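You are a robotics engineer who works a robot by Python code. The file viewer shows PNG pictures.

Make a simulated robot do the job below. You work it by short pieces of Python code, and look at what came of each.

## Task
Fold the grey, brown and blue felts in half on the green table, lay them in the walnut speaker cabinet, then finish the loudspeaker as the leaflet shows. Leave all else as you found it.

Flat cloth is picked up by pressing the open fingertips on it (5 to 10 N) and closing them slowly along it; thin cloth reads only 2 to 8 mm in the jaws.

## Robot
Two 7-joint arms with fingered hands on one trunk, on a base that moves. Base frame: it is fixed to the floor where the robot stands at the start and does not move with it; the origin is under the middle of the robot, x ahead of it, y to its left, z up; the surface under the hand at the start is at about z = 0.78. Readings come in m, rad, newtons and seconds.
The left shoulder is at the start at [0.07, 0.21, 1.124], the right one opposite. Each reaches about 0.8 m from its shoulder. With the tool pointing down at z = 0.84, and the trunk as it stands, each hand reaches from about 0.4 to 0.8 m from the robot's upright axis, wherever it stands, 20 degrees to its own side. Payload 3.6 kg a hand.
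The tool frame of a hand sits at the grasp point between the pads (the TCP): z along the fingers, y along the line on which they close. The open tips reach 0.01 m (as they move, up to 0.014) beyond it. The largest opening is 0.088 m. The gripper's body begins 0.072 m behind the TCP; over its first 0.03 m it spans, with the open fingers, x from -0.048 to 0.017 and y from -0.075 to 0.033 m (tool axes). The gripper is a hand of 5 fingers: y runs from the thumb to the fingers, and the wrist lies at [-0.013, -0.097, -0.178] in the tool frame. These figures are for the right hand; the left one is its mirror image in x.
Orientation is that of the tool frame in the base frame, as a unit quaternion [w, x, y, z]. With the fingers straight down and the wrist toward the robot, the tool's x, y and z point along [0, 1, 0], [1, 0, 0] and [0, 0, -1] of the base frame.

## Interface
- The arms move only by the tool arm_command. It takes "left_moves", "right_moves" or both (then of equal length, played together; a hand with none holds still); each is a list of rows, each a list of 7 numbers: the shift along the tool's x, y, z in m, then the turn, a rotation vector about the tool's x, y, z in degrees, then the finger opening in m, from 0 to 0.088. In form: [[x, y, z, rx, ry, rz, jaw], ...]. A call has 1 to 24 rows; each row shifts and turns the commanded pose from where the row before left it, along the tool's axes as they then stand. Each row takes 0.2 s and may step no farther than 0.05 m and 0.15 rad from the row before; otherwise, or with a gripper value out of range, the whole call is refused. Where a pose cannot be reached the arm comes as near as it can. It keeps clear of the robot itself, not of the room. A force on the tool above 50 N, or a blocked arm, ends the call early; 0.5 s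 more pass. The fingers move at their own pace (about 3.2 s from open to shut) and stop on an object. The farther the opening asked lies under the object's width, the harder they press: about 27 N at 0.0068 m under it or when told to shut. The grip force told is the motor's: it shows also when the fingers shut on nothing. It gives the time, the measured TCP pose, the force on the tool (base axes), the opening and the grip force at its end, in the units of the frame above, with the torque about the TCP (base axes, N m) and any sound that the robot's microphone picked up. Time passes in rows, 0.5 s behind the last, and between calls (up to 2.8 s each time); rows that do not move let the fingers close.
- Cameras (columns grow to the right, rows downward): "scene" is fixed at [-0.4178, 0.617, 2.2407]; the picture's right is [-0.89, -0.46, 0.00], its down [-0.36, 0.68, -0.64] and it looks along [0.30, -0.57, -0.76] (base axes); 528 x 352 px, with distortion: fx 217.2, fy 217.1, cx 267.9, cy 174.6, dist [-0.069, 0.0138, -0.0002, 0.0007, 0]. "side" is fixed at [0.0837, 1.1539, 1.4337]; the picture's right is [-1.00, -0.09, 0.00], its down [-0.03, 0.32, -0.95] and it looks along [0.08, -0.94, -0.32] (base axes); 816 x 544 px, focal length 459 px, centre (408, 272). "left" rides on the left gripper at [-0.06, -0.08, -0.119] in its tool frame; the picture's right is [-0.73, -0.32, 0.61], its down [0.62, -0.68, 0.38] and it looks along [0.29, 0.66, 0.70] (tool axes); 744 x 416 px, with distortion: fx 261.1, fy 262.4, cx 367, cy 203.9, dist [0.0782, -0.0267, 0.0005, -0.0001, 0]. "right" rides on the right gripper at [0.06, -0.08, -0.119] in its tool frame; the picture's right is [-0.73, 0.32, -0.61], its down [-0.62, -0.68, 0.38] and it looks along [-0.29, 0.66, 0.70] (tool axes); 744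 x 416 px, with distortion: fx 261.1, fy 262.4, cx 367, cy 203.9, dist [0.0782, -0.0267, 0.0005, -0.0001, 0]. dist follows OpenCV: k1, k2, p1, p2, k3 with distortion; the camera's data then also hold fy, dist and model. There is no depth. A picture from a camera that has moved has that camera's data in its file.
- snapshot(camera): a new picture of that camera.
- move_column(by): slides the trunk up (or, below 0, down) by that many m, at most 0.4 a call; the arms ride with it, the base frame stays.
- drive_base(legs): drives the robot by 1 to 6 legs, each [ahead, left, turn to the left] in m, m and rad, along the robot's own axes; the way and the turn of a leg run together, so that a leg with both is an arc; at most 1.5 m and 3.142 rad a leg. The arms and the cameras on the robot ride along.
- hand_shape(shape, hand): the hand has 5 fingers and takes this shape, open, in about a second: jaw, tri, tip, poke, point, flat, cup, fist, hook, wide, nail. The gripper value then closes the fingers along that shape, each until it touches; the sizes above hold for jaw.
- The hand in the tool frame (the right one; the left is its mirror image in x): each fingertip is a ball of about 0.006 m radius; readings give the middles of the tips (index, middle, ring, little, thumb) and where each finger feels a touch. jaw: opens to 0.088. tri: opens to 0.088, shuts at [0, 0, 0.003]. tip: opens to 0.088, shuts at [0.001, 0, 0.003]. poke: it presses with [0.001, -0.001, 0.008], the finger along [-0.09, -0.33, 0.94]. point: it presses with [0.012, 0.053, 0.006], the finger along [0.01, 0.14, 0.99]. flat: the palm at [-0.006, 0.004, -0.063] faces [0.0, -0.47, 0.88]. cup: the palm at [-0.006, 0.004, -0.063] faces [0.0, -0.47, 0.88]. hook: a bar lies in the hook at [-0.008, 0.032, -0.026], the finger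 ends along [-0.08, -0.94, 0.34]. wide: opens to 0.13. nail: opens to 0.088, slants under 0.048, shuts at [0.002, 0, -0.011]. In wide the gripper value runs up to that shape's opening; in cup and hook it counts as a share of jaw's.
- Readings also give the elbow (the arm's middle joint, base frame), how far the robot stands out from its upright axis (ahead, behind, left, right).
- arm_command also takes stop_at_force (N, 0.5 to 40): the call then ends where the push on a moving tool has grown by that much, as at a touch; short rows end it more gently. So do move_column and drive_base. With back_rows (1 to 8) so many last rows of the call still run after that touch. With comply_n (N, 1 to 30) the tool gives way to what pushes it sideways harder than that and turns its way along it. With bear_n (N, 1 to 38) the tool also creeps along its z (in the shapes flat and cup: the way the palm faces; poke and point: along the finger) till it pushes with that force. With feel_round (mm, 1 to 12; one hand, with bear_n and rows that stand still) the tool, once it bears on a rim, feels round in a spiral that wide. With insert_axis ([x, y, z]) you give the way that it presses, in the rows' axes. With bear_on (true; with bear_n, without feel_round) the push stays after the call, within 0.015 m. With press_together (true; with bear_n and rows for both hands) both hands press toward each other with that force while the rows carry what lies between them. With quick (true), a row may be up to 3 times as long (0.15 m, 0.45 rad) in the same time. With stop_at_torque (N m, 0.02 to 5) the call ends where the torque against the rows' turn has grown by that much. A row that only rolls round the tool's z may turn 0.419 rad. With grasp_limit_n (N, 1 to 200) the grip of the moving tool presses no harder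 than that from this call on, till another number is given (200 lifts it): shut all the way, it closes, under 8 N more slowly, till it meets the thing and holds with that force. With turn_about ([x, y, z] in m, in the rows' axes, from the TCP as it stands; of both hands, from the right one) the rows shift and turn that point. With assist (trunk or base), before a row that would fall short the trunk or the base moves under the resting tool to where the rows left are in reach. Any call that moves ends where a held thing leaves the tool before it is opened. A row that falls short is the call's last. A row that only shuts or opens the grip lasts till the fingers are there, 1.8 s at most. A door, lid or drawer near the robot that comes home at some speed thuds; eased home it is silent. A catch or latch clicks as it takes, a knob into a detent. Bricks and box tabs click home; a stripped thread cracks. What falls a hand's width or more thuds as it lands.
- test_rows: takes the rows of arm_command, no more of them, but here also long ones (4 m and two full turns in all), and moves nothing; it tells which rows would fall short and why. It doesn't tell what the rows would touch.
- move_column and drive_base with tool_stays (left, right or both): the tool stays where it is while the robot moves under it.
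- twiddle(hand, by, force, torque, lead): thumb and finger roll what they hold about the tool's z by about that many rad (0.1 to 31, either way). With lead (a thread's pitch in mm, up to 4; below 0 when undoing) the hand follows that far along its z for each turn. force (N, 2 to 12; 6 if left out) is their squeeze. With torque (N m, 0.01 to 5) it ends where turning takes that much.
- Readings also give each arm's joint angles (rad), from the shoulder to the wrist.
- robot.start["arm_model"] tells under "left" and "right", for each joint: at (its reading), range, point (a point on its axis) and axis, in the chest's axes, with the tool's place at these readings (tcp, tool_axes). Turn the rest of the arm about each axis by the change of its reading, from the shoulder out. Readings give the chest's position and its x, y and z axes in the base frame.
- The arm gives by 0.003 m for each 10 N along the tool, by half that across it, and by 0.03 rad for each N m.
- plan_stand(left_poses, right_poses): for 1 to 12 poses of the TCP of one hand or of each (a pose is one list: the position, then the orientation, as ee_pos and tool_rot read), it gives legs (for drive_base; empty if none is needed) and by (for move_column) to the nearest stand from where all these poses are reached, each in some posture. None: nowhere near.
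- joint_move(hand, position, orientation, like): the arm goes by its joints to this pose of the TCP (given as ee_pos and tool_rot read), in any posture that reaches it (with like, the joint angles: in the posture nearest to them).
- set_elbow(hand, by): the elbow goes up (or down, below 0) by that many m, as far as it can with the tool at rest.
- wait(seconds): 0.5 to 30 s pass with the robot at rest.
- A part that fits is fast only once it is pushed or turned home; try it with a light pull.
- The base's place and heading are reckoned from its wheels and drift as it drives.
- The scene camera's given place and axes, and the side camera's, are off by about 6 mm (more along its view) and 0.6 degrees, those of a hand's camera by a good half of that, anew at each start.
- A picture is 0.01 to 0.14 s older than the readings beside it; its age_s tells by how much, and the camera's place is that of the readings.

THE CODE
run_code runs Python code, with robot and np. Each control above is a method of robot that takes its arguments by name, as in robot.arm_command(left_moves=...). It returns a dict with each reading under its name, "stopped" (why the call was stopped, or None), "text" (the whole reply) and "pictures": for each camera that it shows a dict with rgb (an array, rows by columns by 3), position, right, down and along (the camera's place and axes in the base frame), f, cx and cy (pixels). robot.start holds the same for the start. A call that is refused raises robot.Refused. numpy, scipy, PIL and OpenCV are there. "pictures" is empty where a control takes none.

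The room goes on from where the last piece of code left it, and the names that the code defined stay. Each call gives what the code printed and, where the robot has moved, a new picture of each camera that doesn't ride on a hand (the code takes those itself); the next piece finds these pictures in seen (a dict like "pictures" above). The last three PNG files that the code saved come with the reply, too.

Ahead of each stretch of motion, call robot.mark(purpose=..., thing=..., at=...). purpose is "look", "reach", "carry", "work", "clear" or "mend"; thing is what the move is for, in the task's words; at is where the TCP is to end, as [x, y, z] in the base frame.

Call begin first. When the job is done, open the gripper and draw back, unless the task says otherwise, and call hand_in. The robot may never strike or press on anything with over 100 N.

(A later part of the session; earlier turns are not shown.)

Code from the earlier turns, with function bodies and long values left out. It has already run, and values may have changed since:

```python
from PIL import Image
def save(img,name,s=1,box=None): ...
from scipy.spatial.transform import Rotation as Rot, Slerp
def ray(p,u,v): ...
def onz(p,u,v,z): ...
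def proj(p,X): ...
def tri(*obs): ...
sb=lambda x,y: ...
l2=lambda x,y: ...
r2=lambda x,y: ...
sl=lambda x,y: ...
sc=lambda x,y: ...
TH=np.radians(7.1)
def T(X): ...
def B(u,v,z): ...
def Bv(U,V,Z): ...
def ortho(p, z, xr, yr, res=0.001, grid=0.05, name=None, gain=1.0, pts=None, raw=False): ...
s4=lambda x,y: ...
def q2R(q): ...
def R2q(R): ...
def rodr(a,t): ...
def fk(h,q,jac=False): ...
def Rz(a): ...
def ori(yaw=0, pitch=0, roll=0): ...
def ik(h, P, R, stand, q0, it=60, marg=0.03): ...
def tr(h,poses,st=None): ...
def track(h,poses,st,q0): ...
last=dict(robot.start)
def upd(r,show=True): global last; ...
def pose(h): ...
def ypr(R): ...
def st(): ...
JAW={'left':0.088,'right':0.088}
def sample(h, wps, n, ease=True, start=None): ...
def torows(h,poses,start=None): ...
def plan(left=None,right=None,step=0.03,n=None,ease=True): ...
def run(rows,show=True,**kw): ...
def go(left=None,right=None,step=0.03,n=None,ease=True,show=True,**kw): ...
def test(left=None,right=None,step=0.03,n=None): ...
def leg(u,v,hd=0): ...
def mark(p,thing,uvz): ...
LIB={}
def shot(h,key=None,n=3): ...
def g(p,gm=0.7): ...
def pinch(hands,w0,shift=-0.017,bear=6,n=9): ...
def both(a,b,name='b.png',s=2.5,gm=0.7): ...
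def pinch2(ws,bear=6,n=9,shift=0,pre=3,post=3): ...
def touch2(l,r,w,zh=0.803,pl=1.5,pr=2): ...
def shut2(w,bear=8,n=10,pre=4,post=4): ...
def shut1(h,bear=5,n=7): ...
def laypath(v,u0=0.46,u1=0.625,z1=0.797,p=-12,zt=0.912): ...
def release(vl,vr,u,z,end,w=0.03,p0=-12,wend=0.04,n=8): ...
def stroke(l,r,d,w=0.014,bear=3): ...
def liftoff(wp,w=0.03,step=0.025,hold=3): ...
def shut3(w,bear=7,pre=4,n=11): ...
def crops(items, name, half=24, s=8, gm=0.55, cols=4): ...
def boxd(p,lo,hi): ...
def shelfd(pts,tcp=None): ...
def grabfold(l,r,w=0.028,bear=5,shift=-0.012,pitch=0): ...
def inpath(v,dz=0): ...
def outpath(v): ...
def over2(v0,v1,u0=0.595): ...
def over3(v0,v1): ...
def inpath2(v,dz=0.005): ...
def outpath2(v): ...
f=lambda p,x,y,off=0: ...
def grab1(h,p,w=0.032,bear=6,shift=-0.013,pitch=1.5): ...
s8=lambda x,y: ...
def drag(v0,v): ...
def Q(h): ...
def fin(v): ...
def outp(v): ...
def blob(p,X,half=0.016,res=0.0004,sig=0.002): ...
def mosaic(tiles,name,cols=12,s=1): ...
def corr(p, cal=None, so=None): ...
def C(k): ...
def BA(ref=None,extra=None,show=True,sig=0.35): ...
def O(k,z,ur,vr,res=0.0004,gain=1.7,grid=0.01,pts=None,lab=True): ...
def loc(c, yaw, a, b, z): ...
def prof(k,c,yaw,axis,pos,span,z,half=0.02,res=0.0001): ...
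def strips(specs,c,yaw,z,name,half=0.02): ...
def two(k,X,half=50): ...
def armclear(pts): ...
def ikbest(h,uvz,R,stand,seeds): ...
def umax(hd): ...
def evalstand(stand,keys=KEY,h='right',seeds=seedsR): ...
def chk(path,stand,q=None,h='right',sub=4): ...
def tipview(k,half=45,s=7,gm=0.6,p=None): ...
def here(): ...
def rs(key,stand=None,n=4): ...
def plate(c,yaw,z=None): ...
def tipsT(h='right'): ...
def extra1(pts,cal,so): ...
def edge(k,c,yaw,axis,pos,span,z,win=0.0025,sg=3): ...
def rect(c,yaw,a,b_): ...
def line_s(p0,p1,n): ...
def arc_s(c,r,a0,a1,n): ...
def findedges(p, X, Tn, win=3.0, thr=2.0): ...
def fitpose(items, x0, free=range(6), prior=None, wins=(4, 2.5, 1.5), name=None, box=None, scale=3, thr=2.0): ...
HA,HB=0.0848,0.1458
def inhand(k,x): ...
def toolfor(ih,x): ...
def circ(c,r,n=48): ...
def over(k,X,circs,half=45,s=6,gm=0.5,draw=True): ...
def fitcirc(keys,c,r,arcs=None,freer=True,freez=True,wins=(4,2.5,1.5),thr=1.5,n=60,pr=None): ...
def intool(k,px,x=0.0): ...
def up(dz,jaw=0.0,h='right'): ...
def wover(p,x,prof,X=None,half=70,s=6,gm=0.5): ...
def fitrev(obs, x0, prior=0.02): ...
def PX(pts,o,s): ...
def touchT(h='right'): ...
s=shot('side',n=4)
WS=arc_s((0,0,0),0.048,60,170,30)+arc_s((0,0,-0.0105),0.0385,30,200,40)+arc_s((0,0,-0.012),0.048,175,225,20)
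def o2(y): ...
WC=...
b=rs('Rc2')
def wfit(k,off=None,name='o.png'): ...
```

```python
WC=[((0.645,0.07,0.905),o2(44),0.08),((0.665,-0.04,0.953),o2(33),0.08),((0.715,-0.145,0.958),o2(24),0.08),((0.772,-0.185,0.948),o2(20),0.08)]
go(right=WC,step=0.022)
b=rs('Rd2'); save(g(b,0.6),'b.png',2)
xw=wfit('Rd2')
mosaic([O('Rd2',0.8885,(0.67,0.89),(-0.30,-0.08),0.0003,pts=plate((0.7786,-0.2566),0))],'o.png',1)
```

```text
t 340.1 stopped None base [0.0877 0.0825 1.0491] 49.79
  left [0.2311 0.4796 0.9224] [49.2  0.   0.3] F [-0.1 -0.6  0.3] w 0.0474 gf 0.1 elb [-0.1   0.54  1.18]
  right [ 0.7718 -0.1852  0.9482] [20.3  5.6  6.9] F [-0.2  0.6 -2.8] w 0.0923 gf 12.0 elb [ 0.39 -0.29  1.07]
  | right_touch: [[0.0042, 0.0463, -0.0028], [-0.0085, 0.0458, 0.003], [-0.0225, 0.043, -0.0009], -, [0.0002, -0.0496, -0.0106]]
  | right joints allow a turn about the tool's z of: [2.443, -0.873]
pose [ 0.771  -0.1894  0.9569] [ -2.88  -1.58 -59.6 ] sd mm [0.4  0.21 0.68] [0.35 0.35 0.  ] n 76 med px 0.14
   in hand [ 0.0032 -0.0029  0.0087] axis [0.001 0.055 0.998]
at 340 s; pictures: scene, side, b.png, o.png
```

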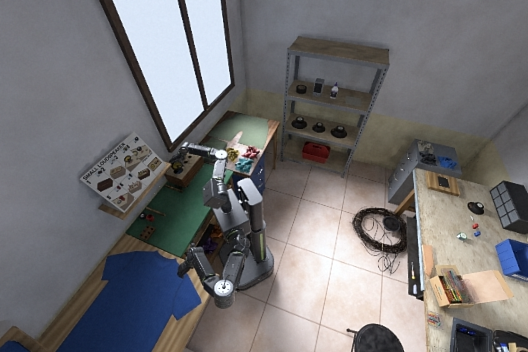

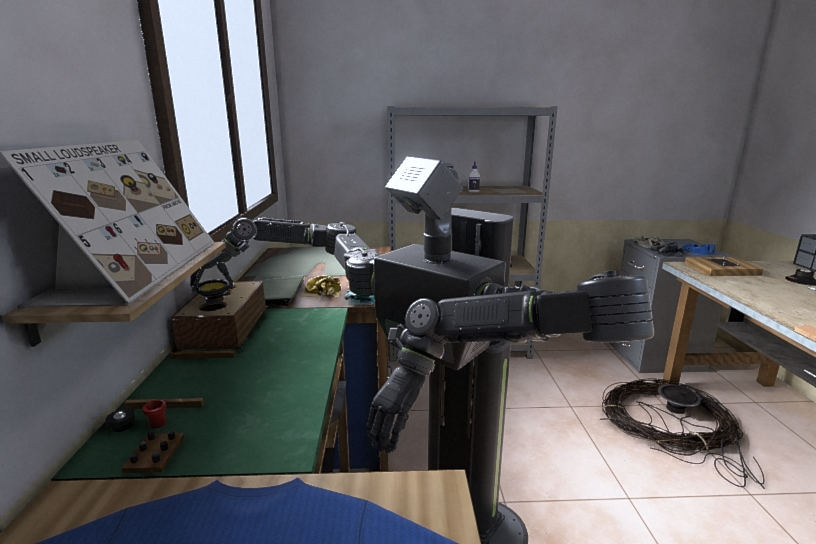

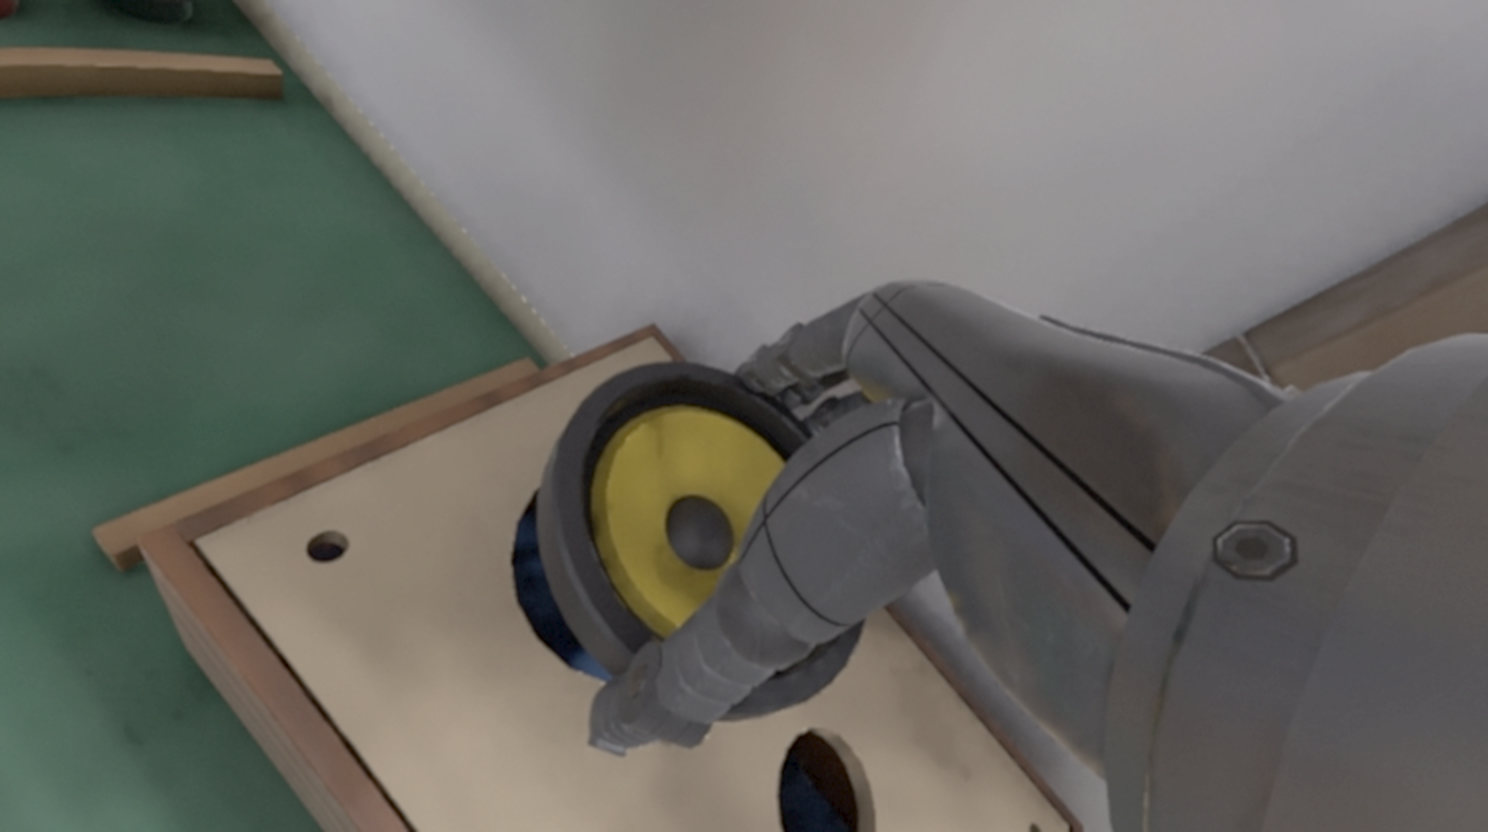

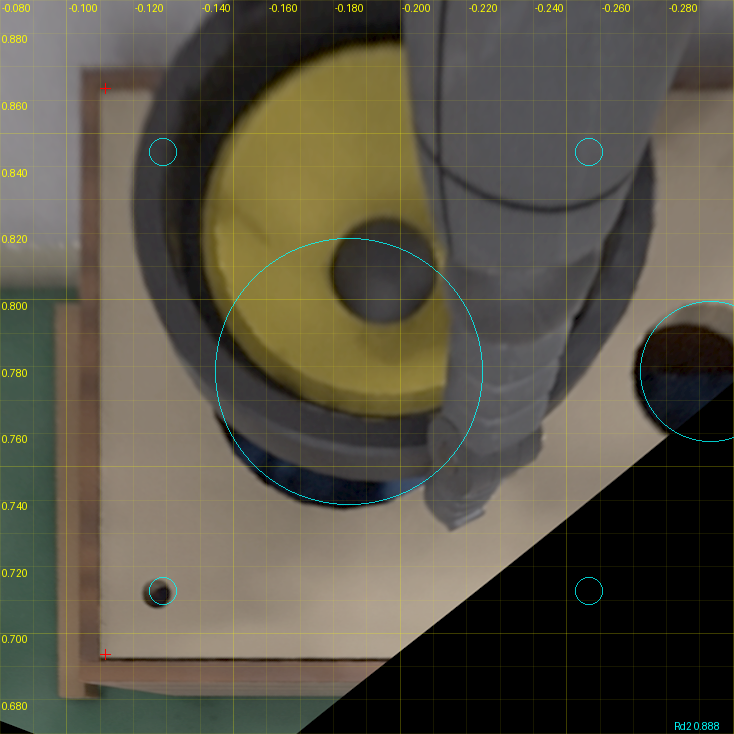

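```python
PSL=line_s((-HA,0.06,0),(-HA,0.14,0),25)+line_s((-0.08,HB,0),(0.08,HB,0),40)+line_s((HA,-0.03,0),(HA,-0.1,0),15)+arc_s((-0.06585,0.1278,0),0.0041,0,330,12)+arc_s((0,-0.0362,0),0.0211,20,140,14)+arc_s((0,0.072,0),0.0397,110,200,16)
xb=fitpose([(C('Rd2'),PSL)],[0.7777,-0.2548,0.8885,0,0,0],free=[0,1,2,5],name='o.png',scale=2)
Pt,Rt=pose('right'); wtop=np.array([0.7728,-0.1895,0.9544]); dR=Rot.from_rotvec(np.radians([1.4,0.3,0])).as_matrix()
Rn=Rz(TH)@dR@Rz(-TH)@Rt; offw=dR@(wtop-T(Pt)); hw=np.array([0.7777,-0.1829]); print(offw,ypr(Rn))
def tw(z): return (hw[0]-offw[0],hw[1]-offw[1],z-offw[2])
mark('carry','woofer',tw(0.905))
go(right=[(tw(0.943),Rn,0.08),(tw(0.917),Rn,0.08)],n=6)
b=rs('Re2'); save(g(b,0.6),'b.png',2)
```

```text
pose [ 0.7778 -0.2553  0.8872] [0.   0.   0.01] sd mm [0.07 0.06 0.13] [0.   0.   0.04] n 116 med px 0.2
[ 0.001  -0.0044  0.0061] [20.1758  5.8197  8.3316]
t 342.5 stopped None base [0.0877 0.0825 1.0463] 49.79
  left [0.2313 0.4796 0.9224] [49.2  0.   0.3] F [ 0.  -0.4  0. ] w 0.0474 gf 0.1 elb [-0.1   0.54  1.18]
  right [ 0.7767 -0.1781  0.9105] [19.7  5.9  8.1] F [ 0.   0.2 -2.2] w 0.0925 gf 11.6 elb [ 0.39 -0.29  1.06]
  | right_touch: [[0.0041, 0.0463, -0.003], [-0.0082, 0.0459, 0.003], [-0.0217, 0.043, -0.0005], -, [0.0, -0.0493, -0.012]]
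  | right joints allow a turn about the tool's z of: [2.443, -0.873]
at 342 s; pictures: scene, side, o.png, b.png
```

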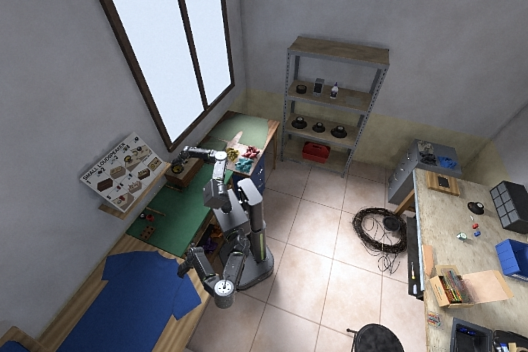

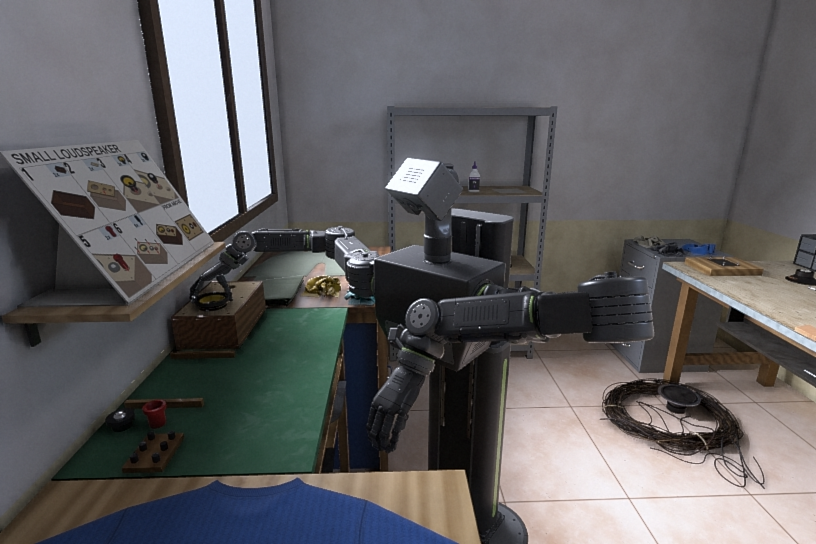

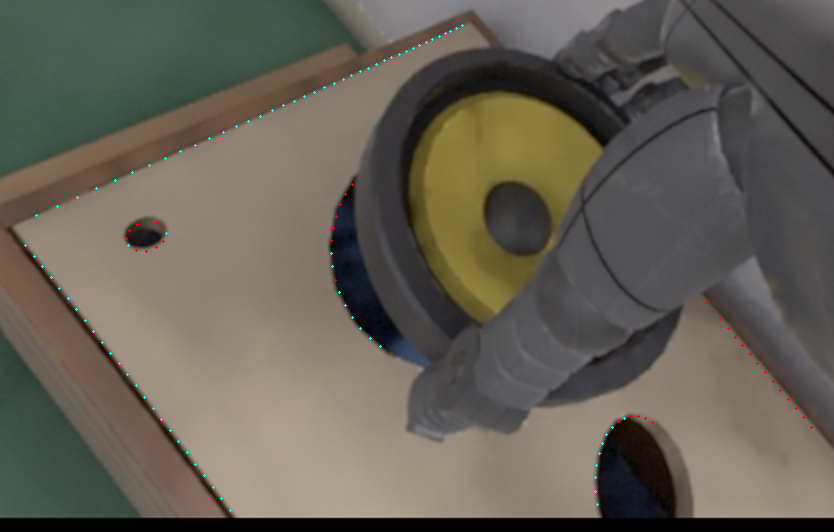

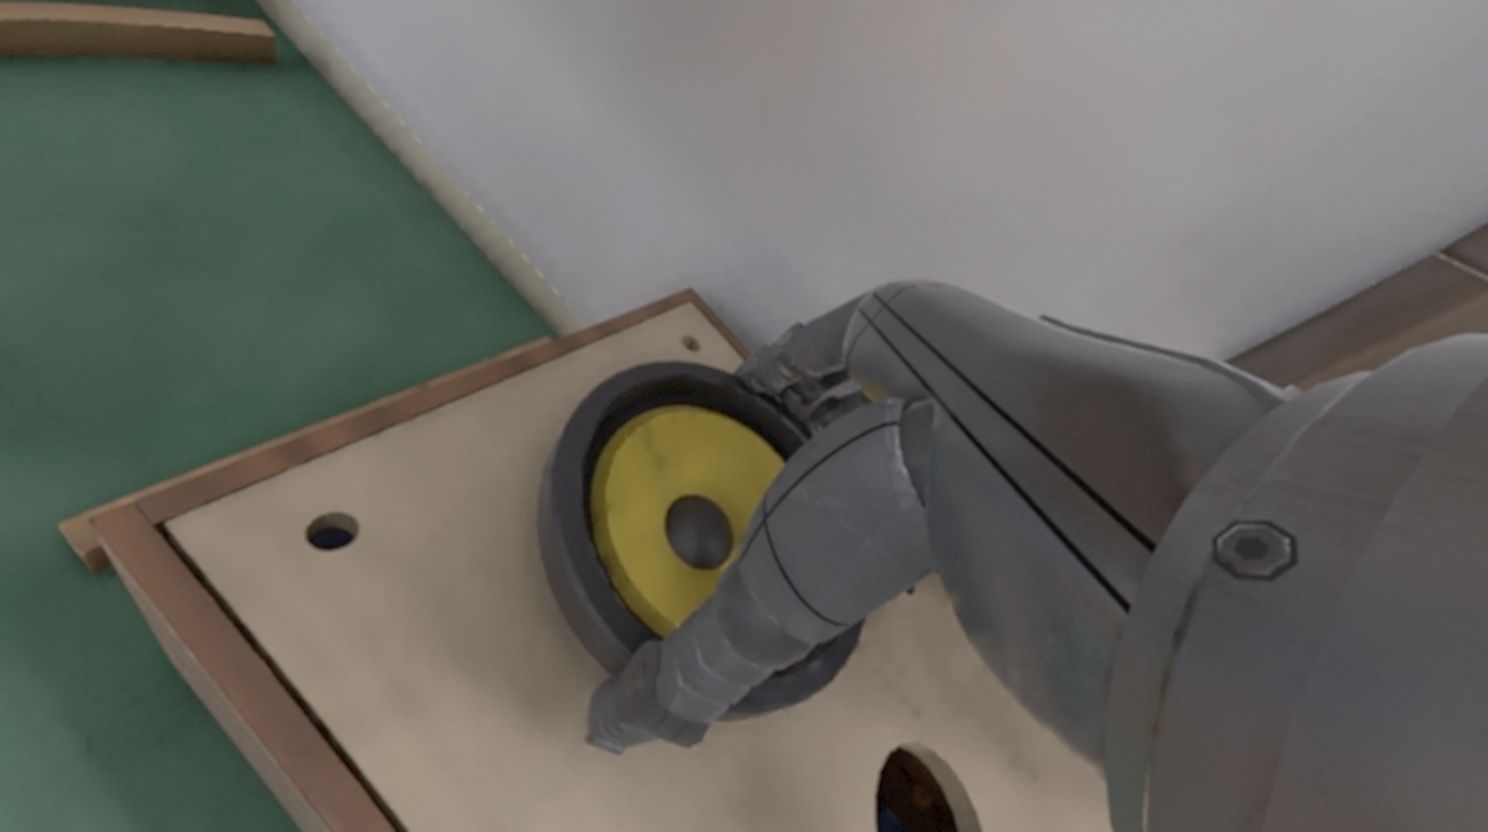

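```python
r=upd(robot.arm_command(right_moves=[up(-0.003,0.08)]*7,stop_at_force=7))
print(touchT()); print(tipsT())
b=rs('Rf2'); save(g(b,0.6),'b.png',2); xw=wfit('Rf2')
```

```text
t 344.4 stopped stopped in row 7 (right hand): the force on the tool changed by as much as was asked; the commanded pose now lies on the row's line, as far along as the tool got base [0.0877 0.0825 1.0462] 49.79
  left [0.2312 0.4794 0.9224] [49.2  0.   0.3] F [-0.1  0.2  0. ] w 0.0474 gf 0.1 elb [-0.1   0.54  1.18]
  right [ 0.7768 -0.1784  0.8995] [19.7  5.6  8.2] F [-1.   0.6 -0.8] w 0.0925 gf 11.2 elb [ 0.39 -0.29  1.05]
  | right_touch: [[0.0056, 0.0459, -0.0023], [-0.0074, 0.0455, 0.003], [-0.022, 0.0421, -0.001], -, [0.0003, -0.0501, -0.01]]
  | right joints allow a turn about the tool's z of: [2.443, -0.873]
  | stopped in row 7 (right hand): the force on the tool changed by as much as was asked; the commanded pose now lies on the row's line, as far along as the tool got
[[0.8178, -0.1582, 0.9071], [0.8221, -0.1695, 0.9], [0.8238, -0.1848, 0.9015], None, [0.7293, -0.1966, 0.9045]]
[[ 0.8224 -0.1561  0.9033]
 [ 0.8269 -0.1694  0.9002]
 [ 0.8281 -0.1834  0.9009]
 [ 0.8301 -0.199   0.9119]
 [ 0.7261 -0.1947  0.8964]]
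pose [ 0.7762 -0.1821  0.9076] [ -2.15  -0.63 -60.11] sd mm [0.42 0.24 0.73] [0.36 0.37 0.  ] n 73 med px 0.15
   in hand [ 0.0028 -0.0023  0.0082] axis [0.009 0.036 0.999]
at 344 s; pictures: scene, side, b.png, o.png
```

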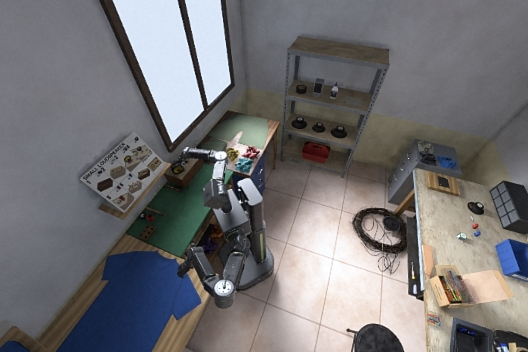

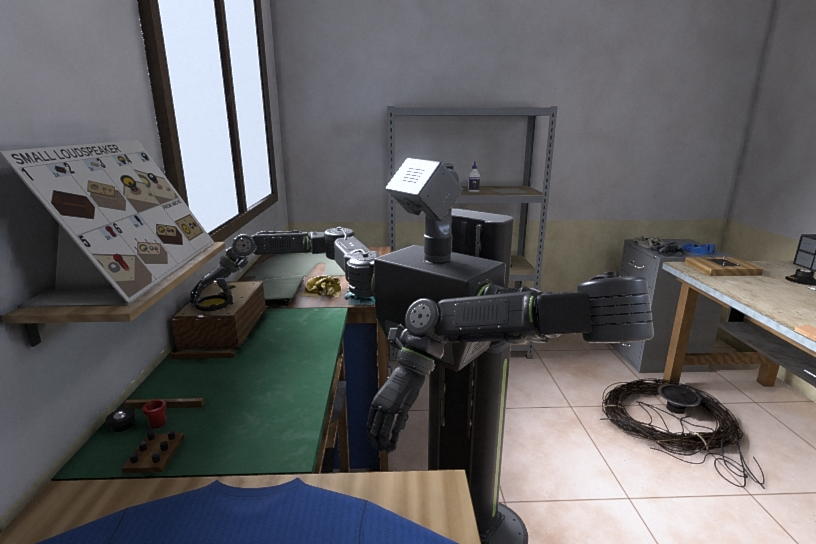

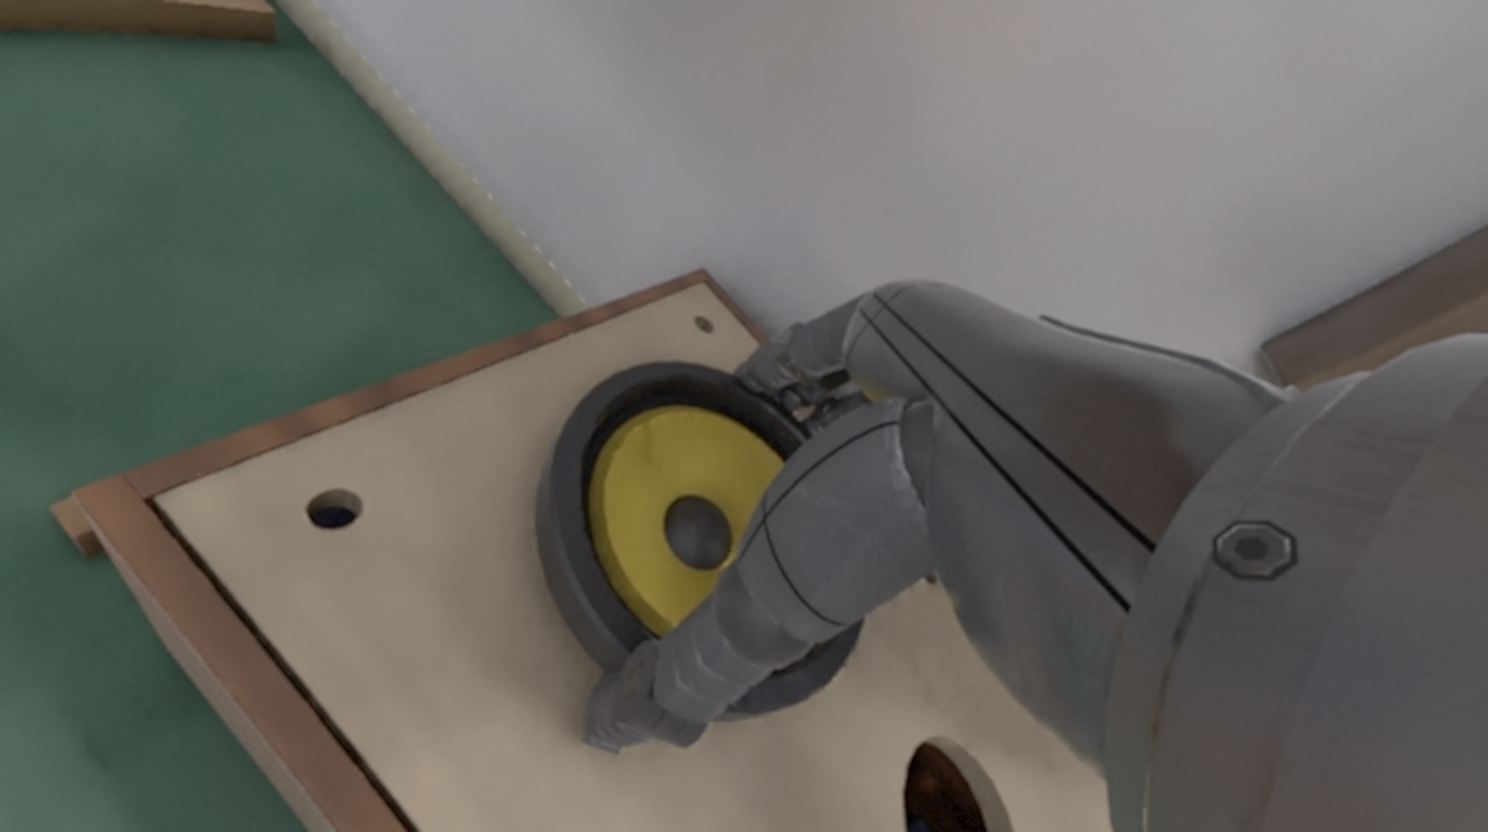

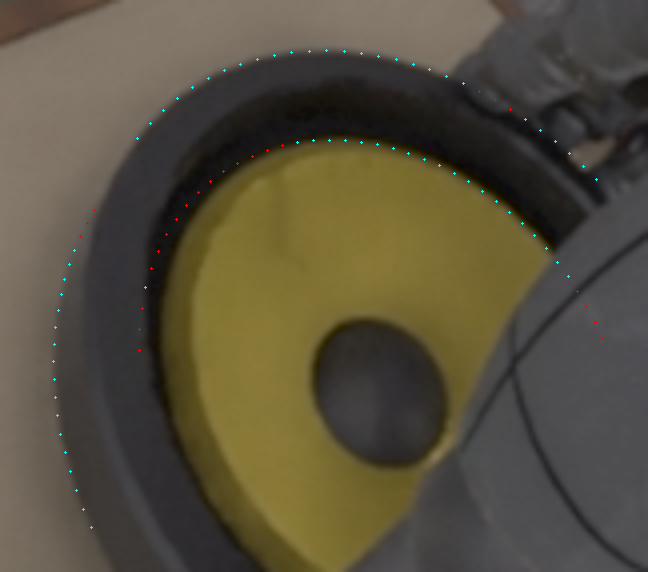

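```python
mark('clear','woofer',(0.7768,-0.1784,0.918))
r=upd(robot.arm_command(right_moves=[up(0.0005,0.112),up(0,0.112),up(0,0.112),up(0,0.112),up(0.002,0.112),up(0.008,0.112),up(0.009,0.112)])); JAW['right']=0.112
b=rs('Rg2'); save(g(b,0.6),'b.png',2)
def wfit2(k,c,name='o.png'):
    yw=np.radians(ypr(LIB[k]['tool'][1])[0]-80)
    return fitpose([(C(k),WS)],[*c,0,0,yw],free=[0,1,2,3,4],thr=1.2,name=name,scale=4,wins=(6,4,2.5,1.5))
xw=wfit2('Rg2',(0.7765,-0.183,0.904))
s=shot('side',n=4); save(g(s,0.55),'s.png',9,(165,260,275,350))
```

```text
t 347.1 stopped None base [0.0877 0.0825 1.0463] 49.79
  left [0.2311 0.4796 0.9225] [49.2  0.   0.3] F [-0.1  0.1  0.2] w 0.0474 gf 0.1 elb [-0.1   0.54  1.18]
  right [ 0.7764 -0.1775  0.919 ] [19.7  5.9  8.1] F [-0.1  0.3  0.7] w 0.112 gf 0.0 elb [ 0.39 -0.29  1.06]
  | right joints allow a turn about the tool's z of: [2.443, -0.873]
pose [ 0.7754 -0.1827  0.9023] [ -1.25   0.35 -60.34] sd mm [0.4  0.23 0.8 ] [0.35 0.47 0.  ] n 78 med px 0.1
at 347 s; pictures: scene, side, b.png, o.png, s.png
```

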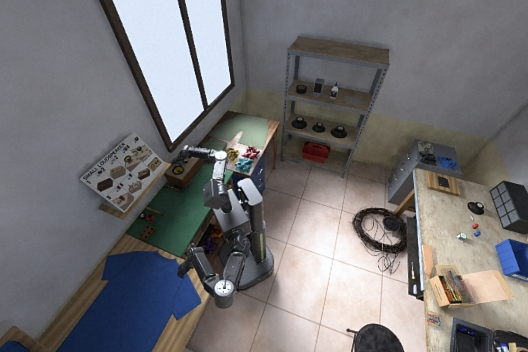

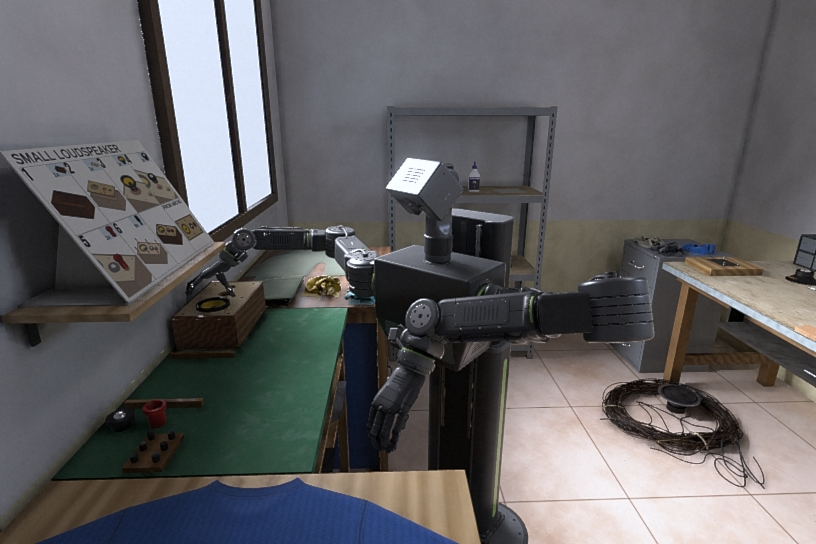

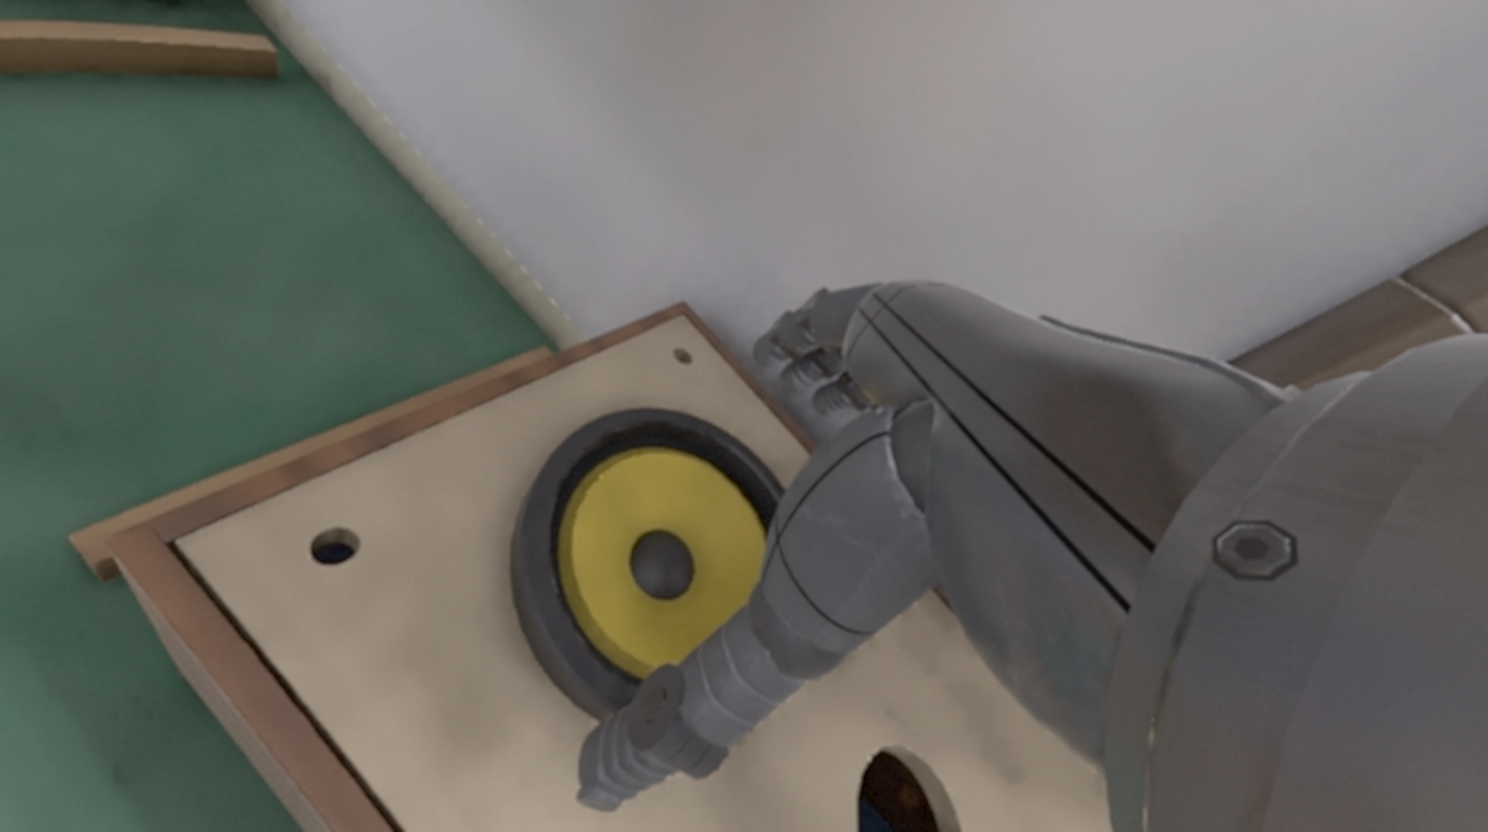

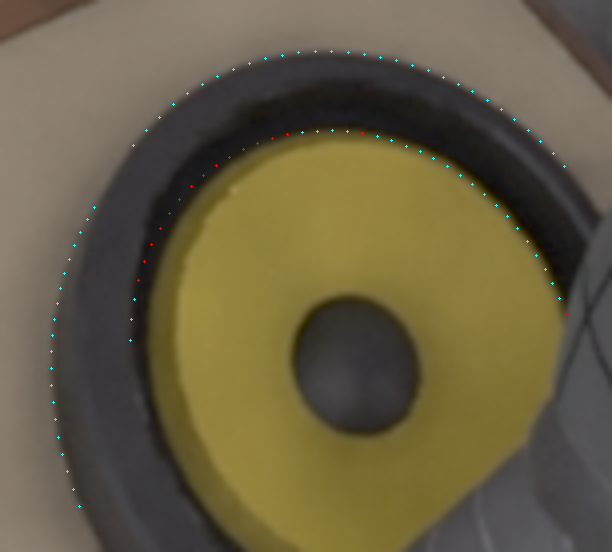

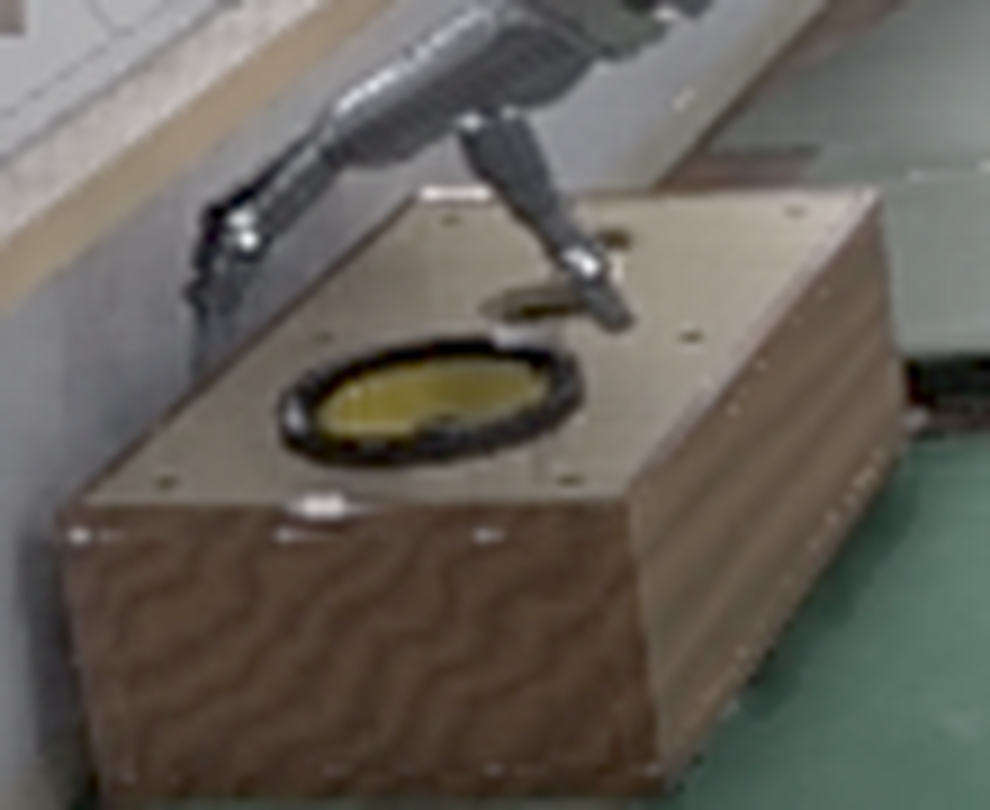

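```python
import inspect
print(here())
print(last['text'])
```

```text
(np.float64(0.08766894972344919), np.float64(0.08249657722831497), np.float64(49.794709056490746), 1.0463)
t: 347.1
left_ee_pos: [0.17, 0.5045, 0.9225]
left_tool_rot: [-0.002, 0.29, 0.957, 0.001]
left_force: [-0.1, 0.1, 0.2]
left_wrist_torque: [-0.04, 0.0, -0.02]
left_gripper_width: 0.0474
left_gripper_force: 0.1
left_shape: jaw
left_fingertips: [[-0.005, 0.0308, 0.003], [0.0093, 0.0304, 0.0037], [0.0232, 0.0297, 0.0002], [0.035, 0.032, -0.0101], [-0.0003, -0.0307, 0.0026]]
left_joint angles: [2.306, 0.911, -2.105, 2.51, -1.925, 1.257, -1.506]
left_elbow: [-0.162, 0.526, 1.175]
right_ee_pos: [0.7924, -0.0802, 0.919]
right_tool_rot: [-0.033, 0.519, 0.85, 0.081]
right_force: [-0.1, 0.3, 0.7]
right_wrist_torque: [-0.05, 0.03, -0.04]
right_gripper_width: 0.112
right_gripper_force: 0.0
right_shape: wide
right_fingertips: [[0.0049, 0.0612, -0.005], [-0.009, 0.0624, -0.0037], [-0.0237, 0.0617, -0.0073], [-0.036, 0.0581, -0.0245], [-0.0005, -0.0619, -0.0056]]
right_joint angles: [1.515, 2.203, -1.445, 1.578, 1.833, -0.918, -0.127]
right_elbow: [0.424, -0.243, 1.059]
right joints allow a turn about the tool's z of: [2.443, -0.873]
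trunk travel left (down, up): [-0.582, 0.358]
robot x, y, heading: [0.0768, 0.0927, 0.993]
stands out: [0.46, 0.27, 0.51, 0.76]
chest position: [0.0767, 0.0907, 1.0463]
chest axes: [[0.5487, 0.836, -0.0009], [-0.836, 0.5487, 0.0011], [0.0014, 0.0002, 1.0]]
at 347 s; pictures: none, as the robot has not moved
```

```python
print(list(LIB.keys()))
p=rs('W9')
Image.fromarray(p['rgb'].astype(np.uint8)).resize((1488,832),Image.LANCZOS).save('/tmp/a.png')
s=shot('side'); Image.fromarray(s['rgb'].astype(np.uint8)).resize((1632,1088),Image.LANCZOS).save('/tmp/b.png')
s2=shot('scene'); Image.fromarray(s2['rgb'].astype(np.uint8)).resize((1584,1056),Image.LANCZOS).save('/tmp/c.png')
```

```text
['L1', 'R1', 'L2', 'R2', 'L3', 'R3', 'L4', 'R4', 'L5', 'R5', 'L6', 'R6', 'L7', 'R7', 'L8', 'R8', 'L9', 'R9', 'Lc', 'Rc', 'Ld', 'Rd', 'Le', 'Re', 'Lf', 'Rf', 'Lg', 'Rg', 'Lh', 'Rh', 'Li', 'Ri', 'L0', 'R0', 'Lj', 'Rj', 'Sj', 'Cj', 'Lk', 'Rk', 'Ll', 'Rl', 'Lm', 'Rm', 'Ln', 'Rn', 'Lo', 'Ro', 'Lp', 'Rp', 'Lq', 'Rq', 'Lr', 'Rr', 'Ls', 'Rs', 'Lt', 'Rt', 'Ru', 'Rv', 'Rw', 'Rx', 'Ry', 'Rz', 'RA', 'RB', 'RC', 'RD', 'RE', 'RF', 'RG', 'RH', 'RI', 'RJ', 'RK', 'RL', 'RM', 'RN', 'RO', 'RP', 'RQ', 'RR', 'RS', 'RT', 'RU', 'RV', 'RX', 'RY', 'RZ', 'Ra', 'Rb2', 'Rc2', 'Rd2', 'Re2', 'Rf2', 'Rg2']
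at 347 s; pictures: a.png, b.png, c.png
```

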